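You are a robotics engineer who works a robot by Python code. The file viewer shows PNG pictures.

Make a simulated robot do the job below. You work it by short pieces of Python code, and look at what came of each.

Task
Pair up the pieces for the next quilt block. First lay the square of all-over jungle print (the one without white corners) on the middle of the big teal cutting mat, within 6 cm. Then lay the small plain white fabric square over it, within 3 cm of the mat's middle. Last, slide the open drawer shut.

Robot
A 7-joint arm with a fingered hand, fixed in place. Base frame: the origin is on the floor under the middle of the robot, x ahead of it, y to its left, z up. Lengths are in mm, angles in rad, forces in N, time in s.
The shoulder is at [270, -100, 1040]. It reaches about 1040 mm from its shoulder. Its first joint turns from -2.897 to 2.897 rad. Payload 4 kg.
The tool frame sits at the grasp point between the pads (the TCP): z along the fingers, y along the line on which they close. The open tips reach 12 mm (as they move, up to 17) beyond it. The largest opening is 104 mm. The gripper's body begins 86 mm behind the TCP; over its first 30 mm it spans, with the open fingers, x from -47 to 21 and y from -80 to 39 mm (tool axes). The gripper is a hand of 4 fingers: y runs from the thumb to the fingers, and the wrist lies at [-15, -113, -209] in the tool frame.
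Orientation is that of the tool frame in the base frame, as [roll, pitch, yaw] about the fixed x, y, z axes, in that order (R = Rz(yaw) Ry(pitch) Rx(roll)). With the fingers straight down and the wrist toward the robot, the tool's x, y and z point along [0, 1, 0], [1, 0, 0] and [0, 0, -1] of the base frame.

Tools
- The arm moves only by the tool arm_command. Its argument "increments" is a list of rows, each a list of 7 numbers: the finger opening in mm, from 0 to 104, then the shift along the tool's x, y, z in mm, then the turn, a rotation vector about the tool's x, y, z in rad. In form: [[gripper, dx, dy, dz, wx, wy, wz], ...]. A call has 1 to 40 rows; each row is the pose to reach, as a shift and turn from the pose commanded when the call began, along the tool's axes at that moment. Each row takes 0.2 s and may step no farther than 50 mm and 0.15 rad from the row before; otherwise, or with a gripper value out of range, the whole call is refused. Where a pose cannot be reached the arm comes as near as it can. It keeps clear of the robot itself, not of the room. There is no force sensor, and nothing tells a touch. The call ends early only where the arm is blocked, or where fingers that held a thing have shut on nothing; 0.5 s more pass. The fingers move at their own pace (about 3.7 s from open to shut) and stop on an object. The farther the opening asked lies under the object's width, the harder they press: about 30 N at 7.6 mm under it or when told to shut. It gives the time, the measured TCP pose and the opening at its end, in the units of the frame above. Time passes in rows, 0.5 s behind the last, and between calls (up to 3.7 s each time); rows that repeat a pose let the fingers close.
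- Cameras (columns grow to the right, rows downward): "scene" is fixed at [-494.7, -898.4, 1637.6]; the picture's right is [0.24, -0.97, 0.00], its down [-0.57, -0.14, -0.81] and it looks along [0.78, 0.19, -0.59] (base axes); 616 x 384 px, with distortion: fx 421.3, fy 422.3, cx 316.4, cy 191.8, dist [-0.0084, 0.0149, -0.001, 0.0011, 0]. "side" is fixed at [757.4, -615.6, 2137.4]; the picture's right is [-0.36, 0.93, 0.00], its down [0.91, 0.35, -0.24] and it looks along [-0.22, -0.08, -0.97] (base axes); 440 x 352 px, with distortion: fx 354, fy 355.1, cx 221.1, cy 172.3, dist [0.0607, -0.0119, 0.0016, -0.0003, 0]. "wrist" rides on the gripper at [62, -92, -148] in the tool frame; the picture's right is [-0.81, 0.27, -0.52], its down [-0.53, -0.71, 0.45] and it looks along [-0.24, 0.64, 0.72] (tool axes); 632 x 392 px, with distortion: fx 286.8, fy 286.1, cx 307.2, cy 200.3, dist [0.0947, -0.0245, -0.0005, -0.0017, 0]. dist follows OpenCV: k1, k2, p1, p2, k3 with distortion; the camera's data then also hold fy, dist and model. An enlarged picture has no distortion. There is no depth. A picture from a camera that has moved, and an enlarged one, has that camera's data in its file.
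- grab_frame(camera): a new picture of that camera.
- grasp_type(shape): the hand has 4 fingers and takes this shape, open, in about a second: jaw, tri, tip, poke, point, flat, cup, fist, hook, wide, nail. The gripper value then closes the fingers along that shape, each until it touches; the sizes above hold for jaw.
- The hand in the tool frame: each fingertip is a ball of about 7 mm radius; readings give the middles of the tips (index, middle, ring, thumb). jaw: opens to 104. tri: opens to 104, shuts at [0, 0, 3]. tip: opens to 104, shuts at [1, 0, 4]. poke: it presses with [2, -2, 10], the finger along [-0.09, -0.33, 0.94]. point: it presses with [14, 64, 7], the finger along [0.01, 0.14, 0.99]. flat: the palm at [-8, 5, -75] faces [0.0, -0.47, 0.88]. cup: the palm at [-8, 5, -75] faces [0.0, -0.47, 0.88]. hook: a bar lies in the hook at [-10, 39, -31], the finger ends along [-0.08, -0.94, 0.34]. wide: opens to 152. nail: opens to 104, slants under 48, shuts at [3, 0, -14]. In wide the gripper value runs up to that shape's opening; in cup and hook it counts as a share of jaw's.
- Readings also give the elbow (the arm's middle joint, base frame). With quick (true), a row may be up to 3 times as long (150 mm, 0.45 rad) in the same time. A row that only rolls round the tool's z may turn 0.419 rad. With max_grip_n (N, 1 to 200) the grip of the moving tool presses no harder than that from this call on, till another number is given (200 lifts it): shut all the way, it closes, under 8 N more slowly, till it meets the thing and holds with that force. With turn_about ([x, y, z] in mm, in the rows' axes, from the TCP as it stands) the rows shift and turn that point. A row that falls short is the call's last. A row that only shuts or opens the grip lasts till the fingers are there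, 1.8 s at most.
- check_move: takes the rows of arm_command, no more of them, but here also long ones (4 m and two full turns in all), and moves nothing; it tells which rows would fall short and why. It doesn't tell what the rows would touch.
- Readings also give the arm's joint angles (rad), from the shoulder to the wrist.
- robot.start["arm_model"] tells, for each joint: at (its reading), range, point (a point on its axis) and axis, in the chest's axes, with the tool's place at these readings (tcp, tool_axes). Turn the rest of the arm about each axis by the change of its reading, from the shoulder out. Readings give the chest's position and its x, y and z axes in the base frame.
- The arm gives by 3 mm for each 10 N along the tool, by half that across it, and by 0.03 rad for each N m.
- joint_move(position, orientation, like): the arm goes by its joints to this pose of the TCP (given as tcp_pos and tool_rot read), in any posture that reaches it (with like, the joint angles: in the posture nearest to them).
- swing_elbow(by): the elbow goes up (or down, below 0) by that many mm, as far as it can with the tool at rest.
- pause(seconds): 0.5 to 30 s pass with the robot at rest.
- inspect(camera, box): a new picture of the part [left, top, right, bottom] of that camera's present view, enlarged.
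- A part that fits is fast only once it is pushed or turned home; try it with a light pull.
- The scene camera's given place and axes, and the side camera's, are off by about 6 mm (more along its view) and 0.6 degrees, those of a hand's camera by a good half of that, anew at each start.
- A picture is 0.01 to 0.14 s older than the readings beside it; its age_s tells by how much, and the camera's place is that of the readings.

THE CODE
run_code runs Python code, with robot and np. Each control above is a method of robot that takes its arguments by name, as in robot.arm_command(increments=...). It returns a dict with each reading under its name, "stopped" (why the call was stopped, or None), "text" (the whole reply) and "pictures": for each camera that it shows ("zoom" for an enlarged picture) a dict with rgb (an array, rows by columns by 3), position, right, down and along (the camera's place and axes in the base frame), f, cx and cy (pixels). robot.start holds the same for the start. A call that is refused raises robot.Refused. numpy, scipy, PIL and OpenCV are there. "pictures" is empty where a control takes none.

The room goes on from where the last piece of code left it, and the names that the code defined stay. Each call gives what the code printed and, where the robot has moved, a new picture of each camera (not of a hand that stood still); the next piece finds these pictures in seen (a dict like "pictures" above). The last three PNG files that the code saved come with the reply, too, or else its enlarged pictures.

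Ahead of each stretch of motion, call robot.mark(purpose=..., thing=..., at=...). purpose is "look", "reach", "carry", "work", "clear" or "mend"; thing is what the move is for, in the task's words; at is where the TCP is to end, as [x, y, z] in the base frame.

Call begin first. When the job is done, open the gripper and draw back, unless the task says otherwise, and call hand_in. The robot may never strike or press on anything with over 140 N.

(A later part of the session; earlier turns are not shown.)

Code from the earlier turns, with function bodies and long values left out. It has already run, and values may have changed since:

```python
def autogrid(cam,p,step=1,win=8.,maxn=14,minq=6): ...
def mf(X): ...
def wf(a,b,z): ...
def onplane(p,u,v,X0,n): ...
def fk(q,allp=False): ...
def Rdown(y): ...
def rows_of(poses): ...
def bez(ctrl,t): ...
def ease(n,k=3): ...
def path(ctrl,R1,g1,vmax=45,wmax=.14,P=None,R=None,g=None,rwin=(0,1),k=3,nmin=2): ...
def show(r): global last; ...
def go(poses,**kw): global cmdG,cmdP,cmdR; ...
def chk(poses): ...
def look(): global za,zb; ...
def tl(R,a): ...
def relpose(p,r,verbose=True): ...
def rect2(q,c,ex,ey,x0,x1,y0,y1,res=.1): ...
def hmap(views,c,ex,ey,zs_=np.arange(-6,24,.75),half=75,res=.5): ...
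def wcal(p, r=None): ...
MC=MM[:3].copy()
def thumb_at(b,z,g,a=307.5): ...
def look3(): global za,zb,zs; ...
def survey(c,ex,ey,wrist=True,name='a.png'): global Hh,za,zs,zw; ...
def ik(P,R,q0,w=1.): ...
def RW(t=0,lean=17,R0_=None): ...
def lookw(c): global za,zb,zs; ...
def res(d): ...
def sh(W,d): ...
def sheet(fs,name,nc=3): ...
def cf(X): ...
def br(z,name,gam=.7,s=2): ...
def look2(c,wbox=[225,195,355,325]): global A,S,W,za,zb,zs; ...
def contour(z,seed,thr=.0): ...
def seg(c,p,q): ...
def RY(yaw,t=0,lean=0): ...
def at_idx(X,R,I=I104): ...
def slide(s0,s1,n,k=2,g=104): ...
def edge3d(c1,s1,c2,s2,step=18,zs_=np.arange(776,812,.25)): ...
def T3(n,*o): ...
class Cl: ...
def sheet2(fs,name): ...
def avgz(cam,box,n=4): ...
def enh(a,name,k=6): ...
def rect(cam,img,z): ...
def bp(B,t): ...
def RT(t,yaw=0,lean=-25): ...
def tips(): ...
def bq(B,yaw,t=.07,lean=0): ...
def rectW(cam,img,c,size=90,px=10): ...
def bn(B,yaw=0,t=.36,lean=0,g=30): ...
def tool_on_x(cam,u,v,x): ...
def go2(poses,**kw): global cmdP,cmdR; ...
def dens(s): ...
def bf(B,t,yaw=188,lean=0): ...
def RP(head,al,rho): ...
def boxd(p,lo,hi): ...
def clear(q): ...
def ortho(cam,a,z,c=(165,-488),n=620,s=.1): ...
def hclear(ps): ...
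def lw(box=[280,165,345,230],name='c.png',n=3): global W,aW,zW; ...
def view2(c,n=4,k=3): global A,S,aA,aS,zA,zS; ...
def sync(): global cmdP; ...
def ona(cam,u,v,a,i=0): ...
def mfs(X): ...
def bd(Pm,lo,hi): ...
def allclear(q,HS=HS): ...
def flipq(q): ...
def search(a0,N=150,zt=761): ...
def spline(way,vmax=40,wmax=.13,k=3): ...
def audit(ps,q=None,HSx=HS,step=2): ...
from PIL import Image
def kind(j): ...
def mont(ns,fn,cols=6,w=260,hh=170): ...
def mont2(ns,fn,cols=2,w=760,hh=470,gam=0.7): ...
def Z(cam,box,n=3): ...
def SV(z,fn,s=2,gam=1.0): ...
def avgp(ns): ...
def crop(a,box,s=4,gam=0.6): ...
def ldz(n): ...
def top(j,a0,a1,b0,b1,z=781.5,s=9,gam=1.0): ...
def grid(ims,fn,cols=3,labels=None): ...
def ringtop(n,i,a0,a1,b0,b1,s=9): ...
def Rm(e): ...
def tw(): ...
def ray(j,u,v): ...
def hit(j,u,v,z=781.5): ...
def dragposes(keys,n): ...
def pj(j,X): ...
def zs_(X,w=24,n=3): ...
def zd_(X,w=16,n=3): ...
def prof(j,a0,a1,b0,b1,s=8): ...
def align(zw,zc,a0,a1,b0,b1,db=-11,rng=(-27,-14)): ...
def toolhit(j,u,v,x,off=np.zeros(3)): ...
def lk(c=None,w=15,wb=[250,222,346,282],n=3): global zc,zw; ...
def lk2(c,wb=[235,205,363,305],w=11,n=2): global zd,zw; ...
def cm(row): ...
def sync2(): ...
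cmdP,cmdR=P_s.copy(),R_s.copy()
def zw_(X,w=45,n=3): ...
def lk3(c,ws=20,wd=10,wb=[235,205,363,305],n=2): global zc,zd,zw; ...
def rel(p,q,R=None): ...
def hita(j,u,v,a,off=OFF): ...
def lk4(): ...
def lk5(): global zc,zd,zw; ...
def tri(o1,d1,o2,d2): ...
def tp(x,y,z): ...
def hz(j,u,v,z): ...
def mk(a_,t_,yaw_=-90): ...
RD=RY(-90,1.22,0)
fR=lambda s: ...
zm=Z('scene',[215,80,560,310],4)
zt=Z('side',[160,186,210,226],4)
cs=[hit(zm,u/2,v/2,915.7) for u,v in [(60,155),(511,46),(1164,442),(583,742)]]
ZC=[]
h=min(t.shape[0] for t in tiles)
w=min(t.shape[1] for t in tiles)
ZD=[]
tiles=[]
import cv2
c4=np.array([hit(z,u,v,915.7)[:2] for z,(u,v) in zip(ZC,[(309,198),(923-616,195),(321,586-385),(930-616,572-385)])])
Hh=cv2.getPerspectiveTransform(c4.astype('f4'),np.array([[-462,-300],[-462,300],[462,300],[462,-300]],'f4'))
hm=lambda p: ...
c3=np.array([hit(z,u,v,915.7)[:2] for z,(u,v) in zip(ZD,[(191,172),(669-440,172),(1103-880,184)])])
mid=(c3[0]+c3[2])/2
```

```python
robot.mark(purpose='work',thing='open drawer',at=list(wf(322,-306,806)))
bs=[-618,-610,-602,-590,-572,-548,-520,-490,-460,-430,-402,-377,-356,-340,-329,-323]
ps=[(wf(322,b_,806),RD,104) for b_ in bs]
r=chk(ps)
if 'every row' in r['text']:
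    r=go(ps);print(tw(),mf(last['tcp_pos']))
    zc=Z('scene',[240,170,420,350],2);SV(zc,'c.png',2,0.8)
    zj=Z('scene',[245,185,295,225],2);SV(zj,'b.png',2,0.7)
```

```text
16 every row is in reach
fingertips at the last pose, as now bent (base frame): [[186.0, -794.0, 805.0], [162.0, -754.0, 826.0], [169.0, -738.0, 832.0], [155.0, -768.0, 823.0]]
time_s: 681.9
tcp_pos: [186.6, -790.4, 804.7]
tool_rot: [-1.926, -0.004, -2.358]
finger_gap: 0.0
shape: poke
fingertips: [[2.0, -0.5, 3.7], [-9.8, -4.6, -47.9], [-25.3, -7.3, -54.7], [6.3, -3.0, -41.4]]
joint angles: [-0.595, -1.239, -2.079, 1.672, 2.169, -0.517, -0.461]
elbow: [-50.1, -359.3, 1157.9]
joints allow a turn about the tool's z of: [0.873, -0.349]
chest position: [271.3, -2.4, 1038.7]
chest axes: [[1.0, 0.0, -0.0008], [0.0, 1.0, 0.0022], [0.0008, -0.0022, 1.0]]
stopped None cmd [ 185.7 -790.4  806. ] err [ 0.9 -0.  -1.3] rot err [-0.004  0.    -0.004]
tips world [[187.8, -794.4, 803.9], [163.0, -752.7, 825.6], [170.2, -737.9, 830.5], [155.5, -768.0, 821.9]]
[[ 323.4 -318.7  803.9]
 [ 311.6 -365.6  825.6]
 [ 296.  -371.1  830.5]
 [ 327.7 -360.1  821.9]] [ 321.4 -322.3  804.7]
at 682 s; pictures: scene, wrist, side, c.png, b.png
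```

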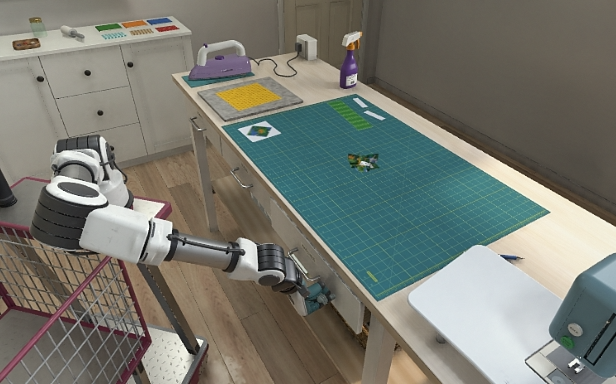

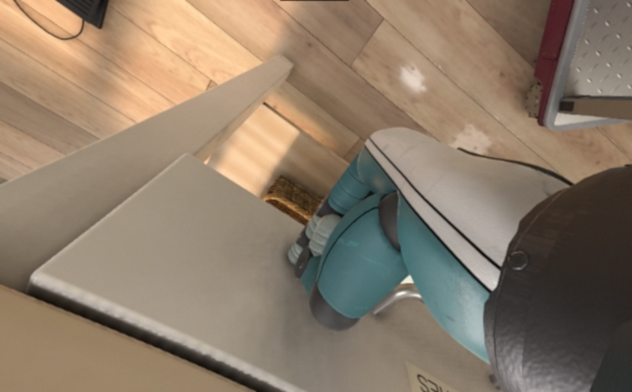

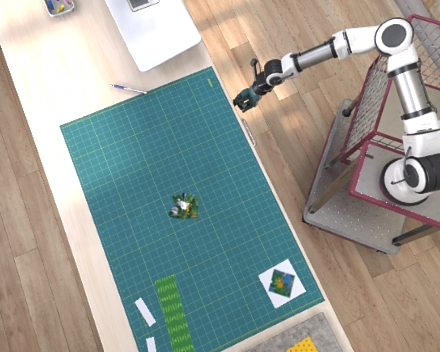

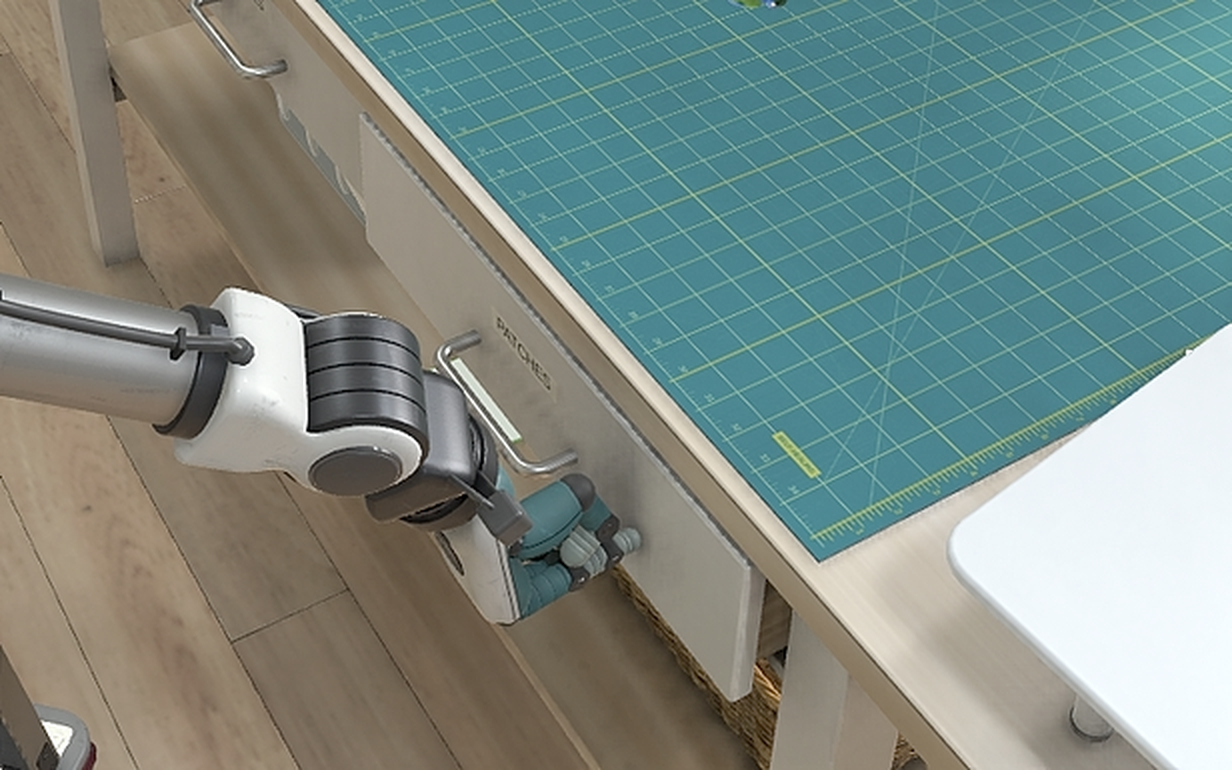

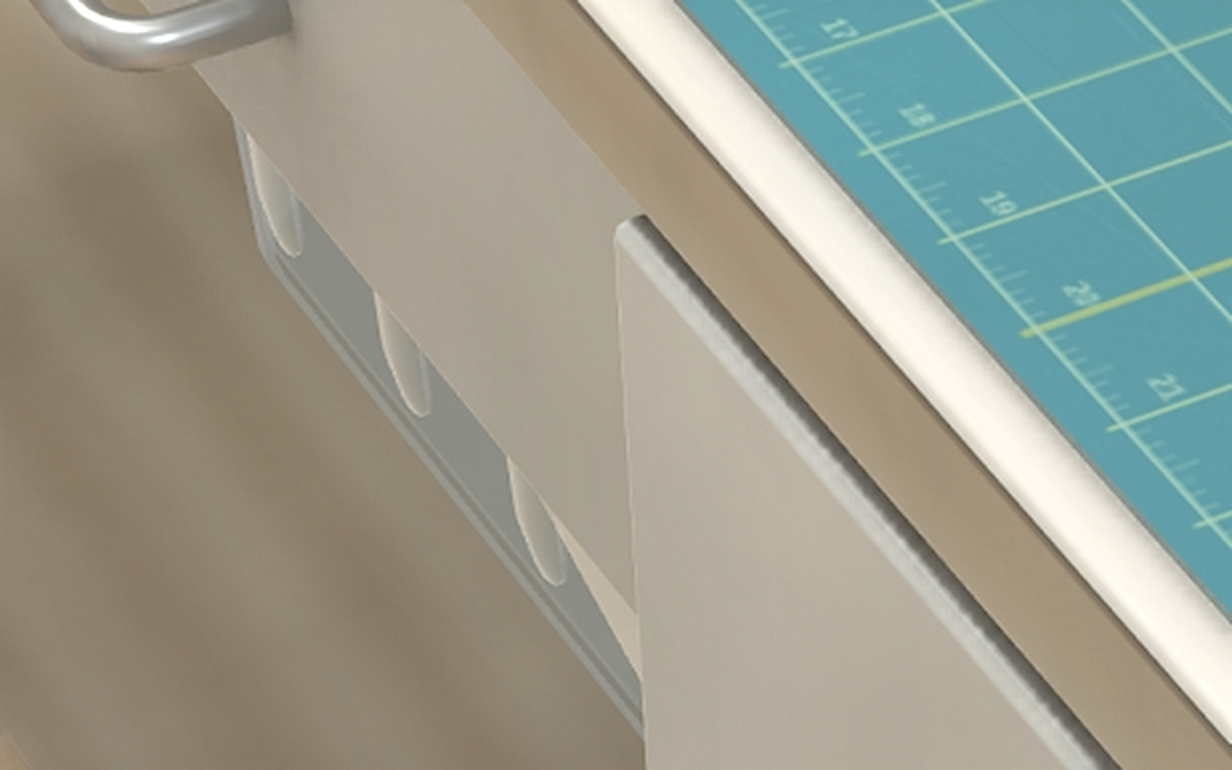

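```python
o_=[hz(zc,479,338,810),hz(zc,574,457,810),hz(zc,284,67,810)];print(o_)
rem=o_[2][1]-(o_[0][1]+o_[1][1])/2;print(rem)
if 8<rem<20:
    e_=-323+rem+2.5
    r=go([(wf(322,b_,806),RD,104) for b_ in np.interp([.3,.6,.85,1],[0,1],[-323,e_])]);print(tw(),mf(last['tcp_pos']),e_)
    zc=Z('scene',[240,170,420,350],2);SV(zc,'c.png',2,0.8)
    zj=Z('scene',[245,185,305,235],2);SV(zj,'b.png',2,0.7)
```

```text
[array([ 136.8, -316.1,  810. ]), array([ 257.5, -316.8,  810. ]), array([-212.4, -299.4,  810. ])]
17.050000000000068
time_s: 683.3
tcp_pos: [199.2, -804.5, 805.0]
tool_rot: [-1.922, 0.001, -2.361]
finger_gap: 0.0
shape: poke
fingertips: [[2.0, 0.5, 3.2], [-9.8, -4.6, -47.9], [-25.3, -7.3, -54.7], [6.3, -3.0, -41.4]]
joint angles: [-0.632, -1.253, -2.073, 1.634, 2.169, -0.531, -0.45]
elbow: [-38.3, -368.9, 1157.3]
joints allow a turn about the tool's z of: [0.873, -0.349]
chest position: [271.2, -2.3, 1038.7]
chest axes: [[1.0, -0.0001, -0.0007], [0.0001, 1.0, 0.0021], [0.0007, -0.0021, 1.0]]
stopped None cmd [ 199.5 -804.2  806. ] err [-0.3 -0.3 -1. ] rot err [-0.     0.001  0.002]
tips world [[199.8, -807.9, 803.4], [175.6, -766.8, 825.8], [182.8, -752.0, 830.7], [168.1, -782.1, 822.1]]
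[[ 324.4 -300.6  803.4]
 [ 312.5 -346.8  825.8]
 [ 297.  -352.2  830.7]
 [ 328.6 -341.3  822.1]] [ 322.4 -303.4  805. ] -303.44999999999993
at 683 s; pictures: scene, wrist, side, c.png, b.png
```

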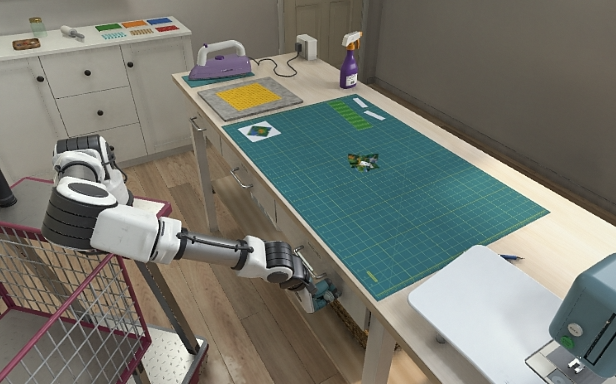

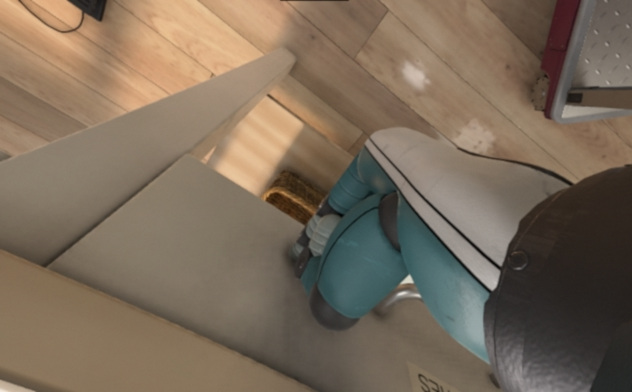

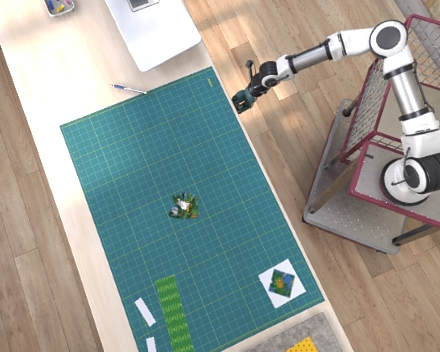

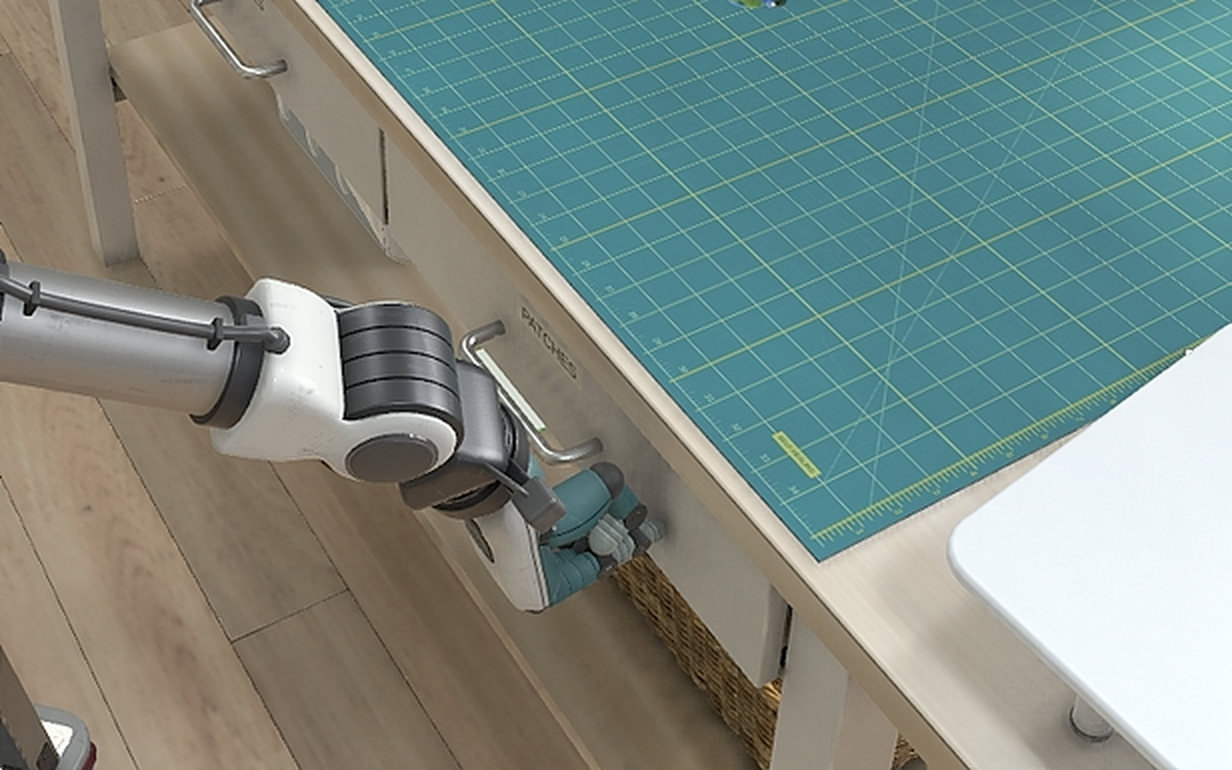

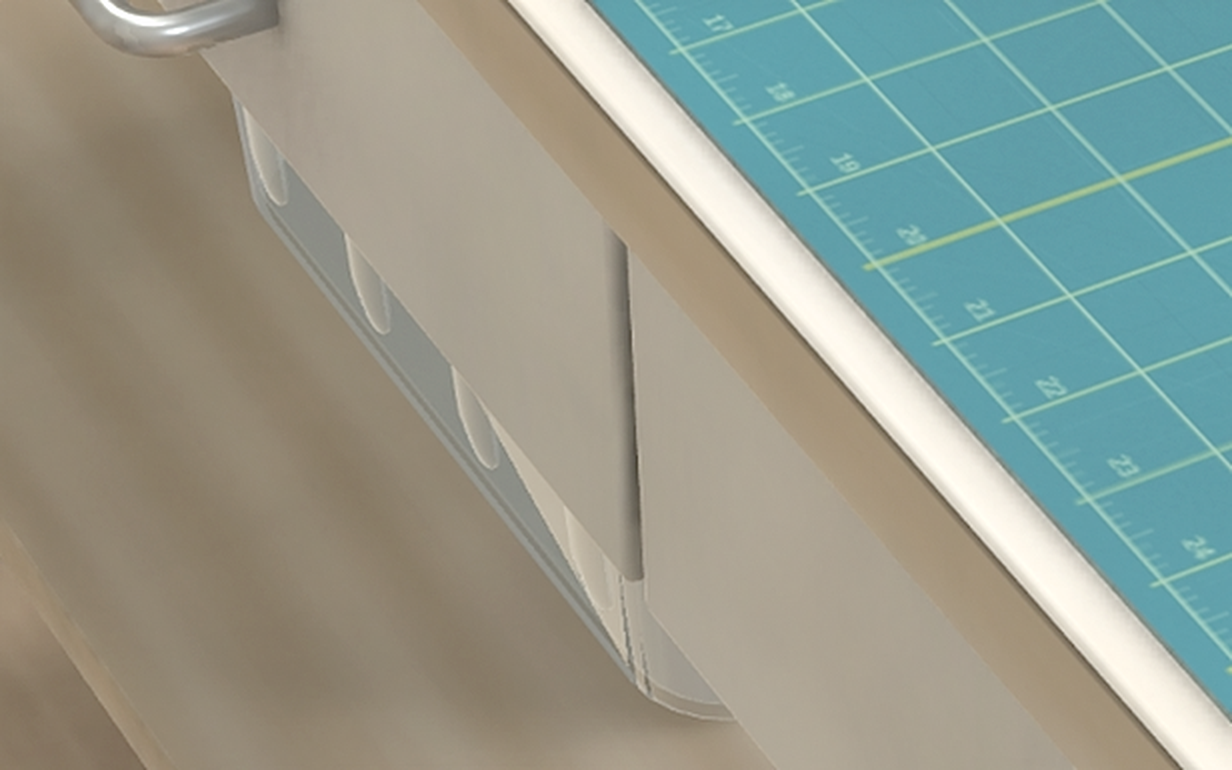

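```python
E_=wf(322,-430,850)
robot.mark(purpose='clear',thing='open drawer',at=list(E_))
ps=spline([(cmdP,cmdR,104),(wf(322,-345,810),RD,104),(E_,RD,104)],40,.13)
r=go(ps)
r=robot.grasp_type(shape='jaw');cmdG=104;show(r)
zc=Z('scene',[215,150,420,350],2);SV(zc,'c.png',2,0.8)
zj=Z('scene',[245,185,305,235],2);SV(zj,'b.png',2,0.7)
zt2=Z('side',[160,186,210,226],2);SV(zt2,'a.png',2,0.9)
```

```text
time_s: 684.9
tcp_pos: [111.3, -714.4, 849.6]
tool_rot: [-1.922, 0.002, -2.361]
finger_gap: 0.0
shape: poke
fingertips: [[2.0, 0.5, 3.2], [-9.8, -4.6, -47.9], [-25.3, -7.3, -54.7], [6.3, -3.0, -41.4]]
joint angles: [-0.326, -1.182, -1.974, 1.82, 2.239, -0.593, -0.602]
elbow: [-97.2, -261.5, 1184.7]
joints allow a turn about the tool's z of: [1.047, -0.524]
chest position: [271.3, -2.1, 1038.7]
chest axes: [[1.0, 0.0001, -0.0007], [-0.0001, 1.0, 0.0018], [0.0007, -0.0018, 1.0]]
stopped None cmd [ 110.3 -714.5  850. ] err [ 1.   0.1 -0.4] rot err [-0.     0.001  0.002]
tips world [[111.9, -717.8, 848.0], [87.7, -676.7, 870.4], [94.9, -661.9, 875.3], [80.2, -692.0, 866.6]]
time_s: 685.8
tcp_pos: [111.3, -714.7, 849.4]
tool_rot: [-1.921, 0.002, -2.359]
finger_gap: 95.5
shape: jaw
fingertips: [[5.6, 53.9, 4.5], [-10.7, 53.6, 4.2], [-27.5, 50.2, 1.7], [1.3, -57.1, 3.1]]
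joint angles: [-0.328, -1.183, -1.972, 1.819, 2.239, -0.593, -0.602]
elbow: [-97.2, -261.5, 1184.7]
chest position: [271.2, -2.2, 1038.7]
chest axes: [[1.0, 0.0, -0.0007], [0.0, 1.0, 0.0019], [0.0007, -0.0019, 1.0]]
stopped None cmd [ 110.3 -714.5  850. ] err [ 1.  -0.2 -0.6] rot err [ 0.001 -0.001  0.002]
tips world [[97.3, -708.5, 797.2], [108.8, -696.8, 797.6], [119.8, -684.2, 801.7], [126.2, -731.6, 902.0]]
at 690 s; pictures: scene, wrist, side, c.png, b.png, a.png
```

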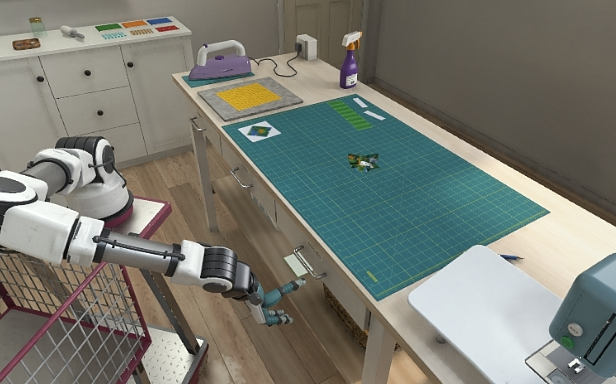

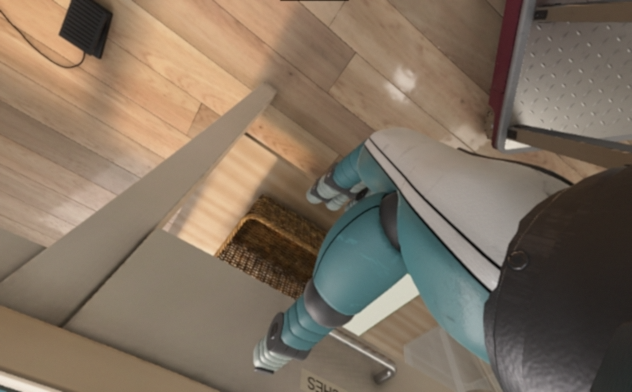

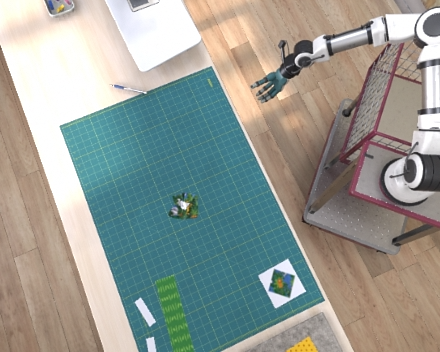

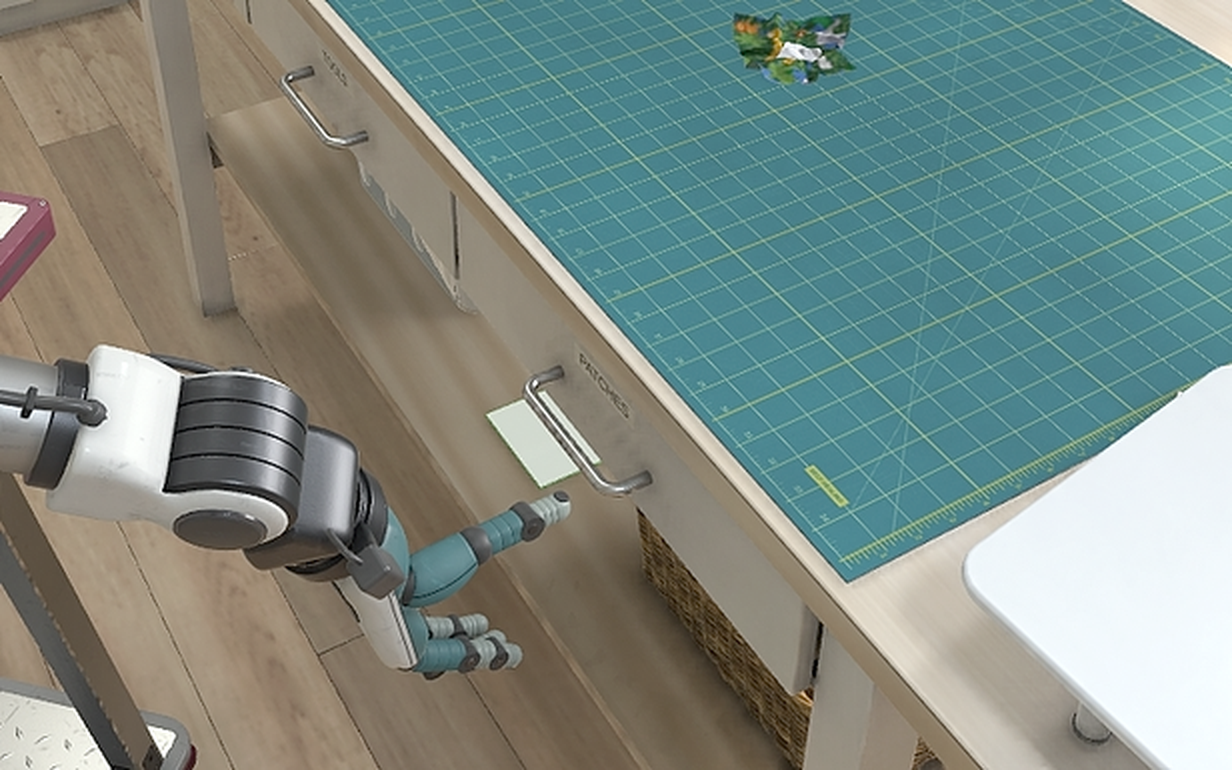

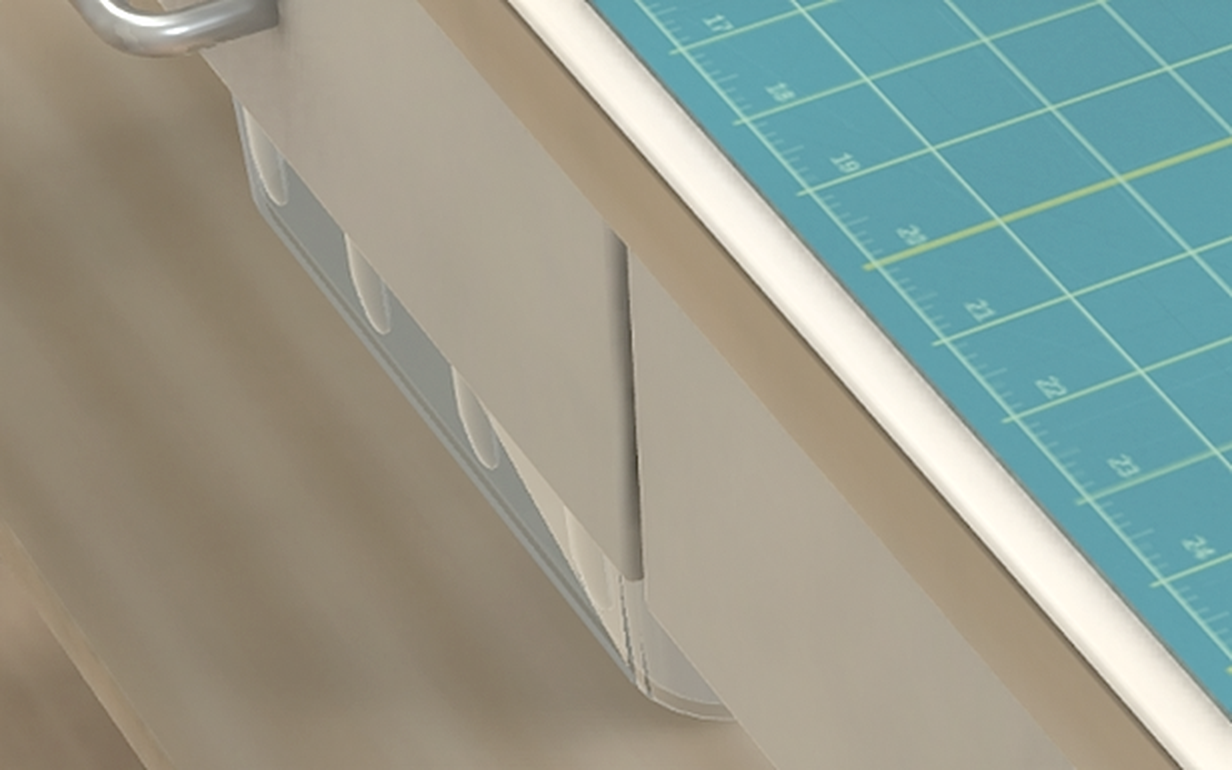

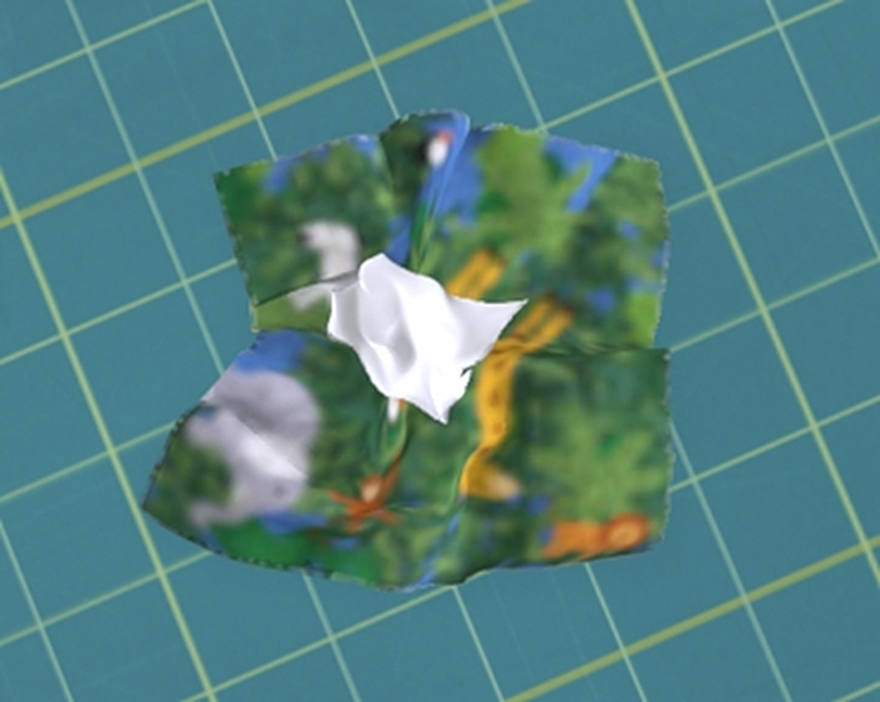

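```python
for cam,fn in (('scene','a.png'),('side','b.png')):
    A_=np.array(robot.start['pictures'][cam]['rgb']).astype('uint8');B_=np.array(robot.grab_frame(camera=cam)['pictures'][cam]['rgb']).astype('uint8')
    D_=np.clip(3*np.abs(cv2.GaussianBlur(A_,(3,3),0).astype(float)-cv2.GaussianBlur(B_,(3,3),0)*A_.mean()/B_.mean()),0,255).astype('uint8')
    Image.fromarray(np.hstack([A_,B_,D_])).save(fn)
```

```text
at 692 s; pictures: a.png, b.png
```

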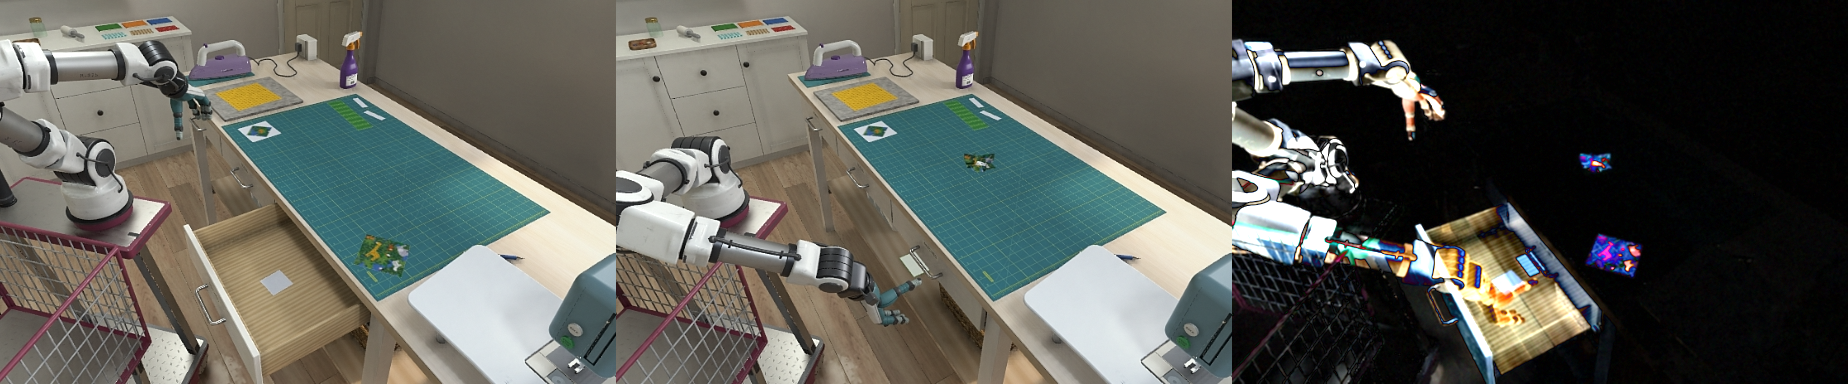

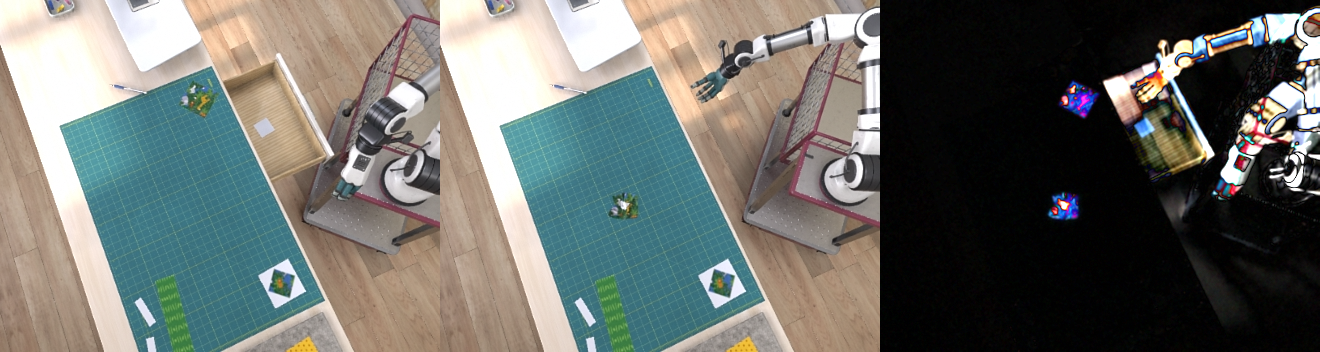

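Request:
hand_in()

```text
Handed in.
```

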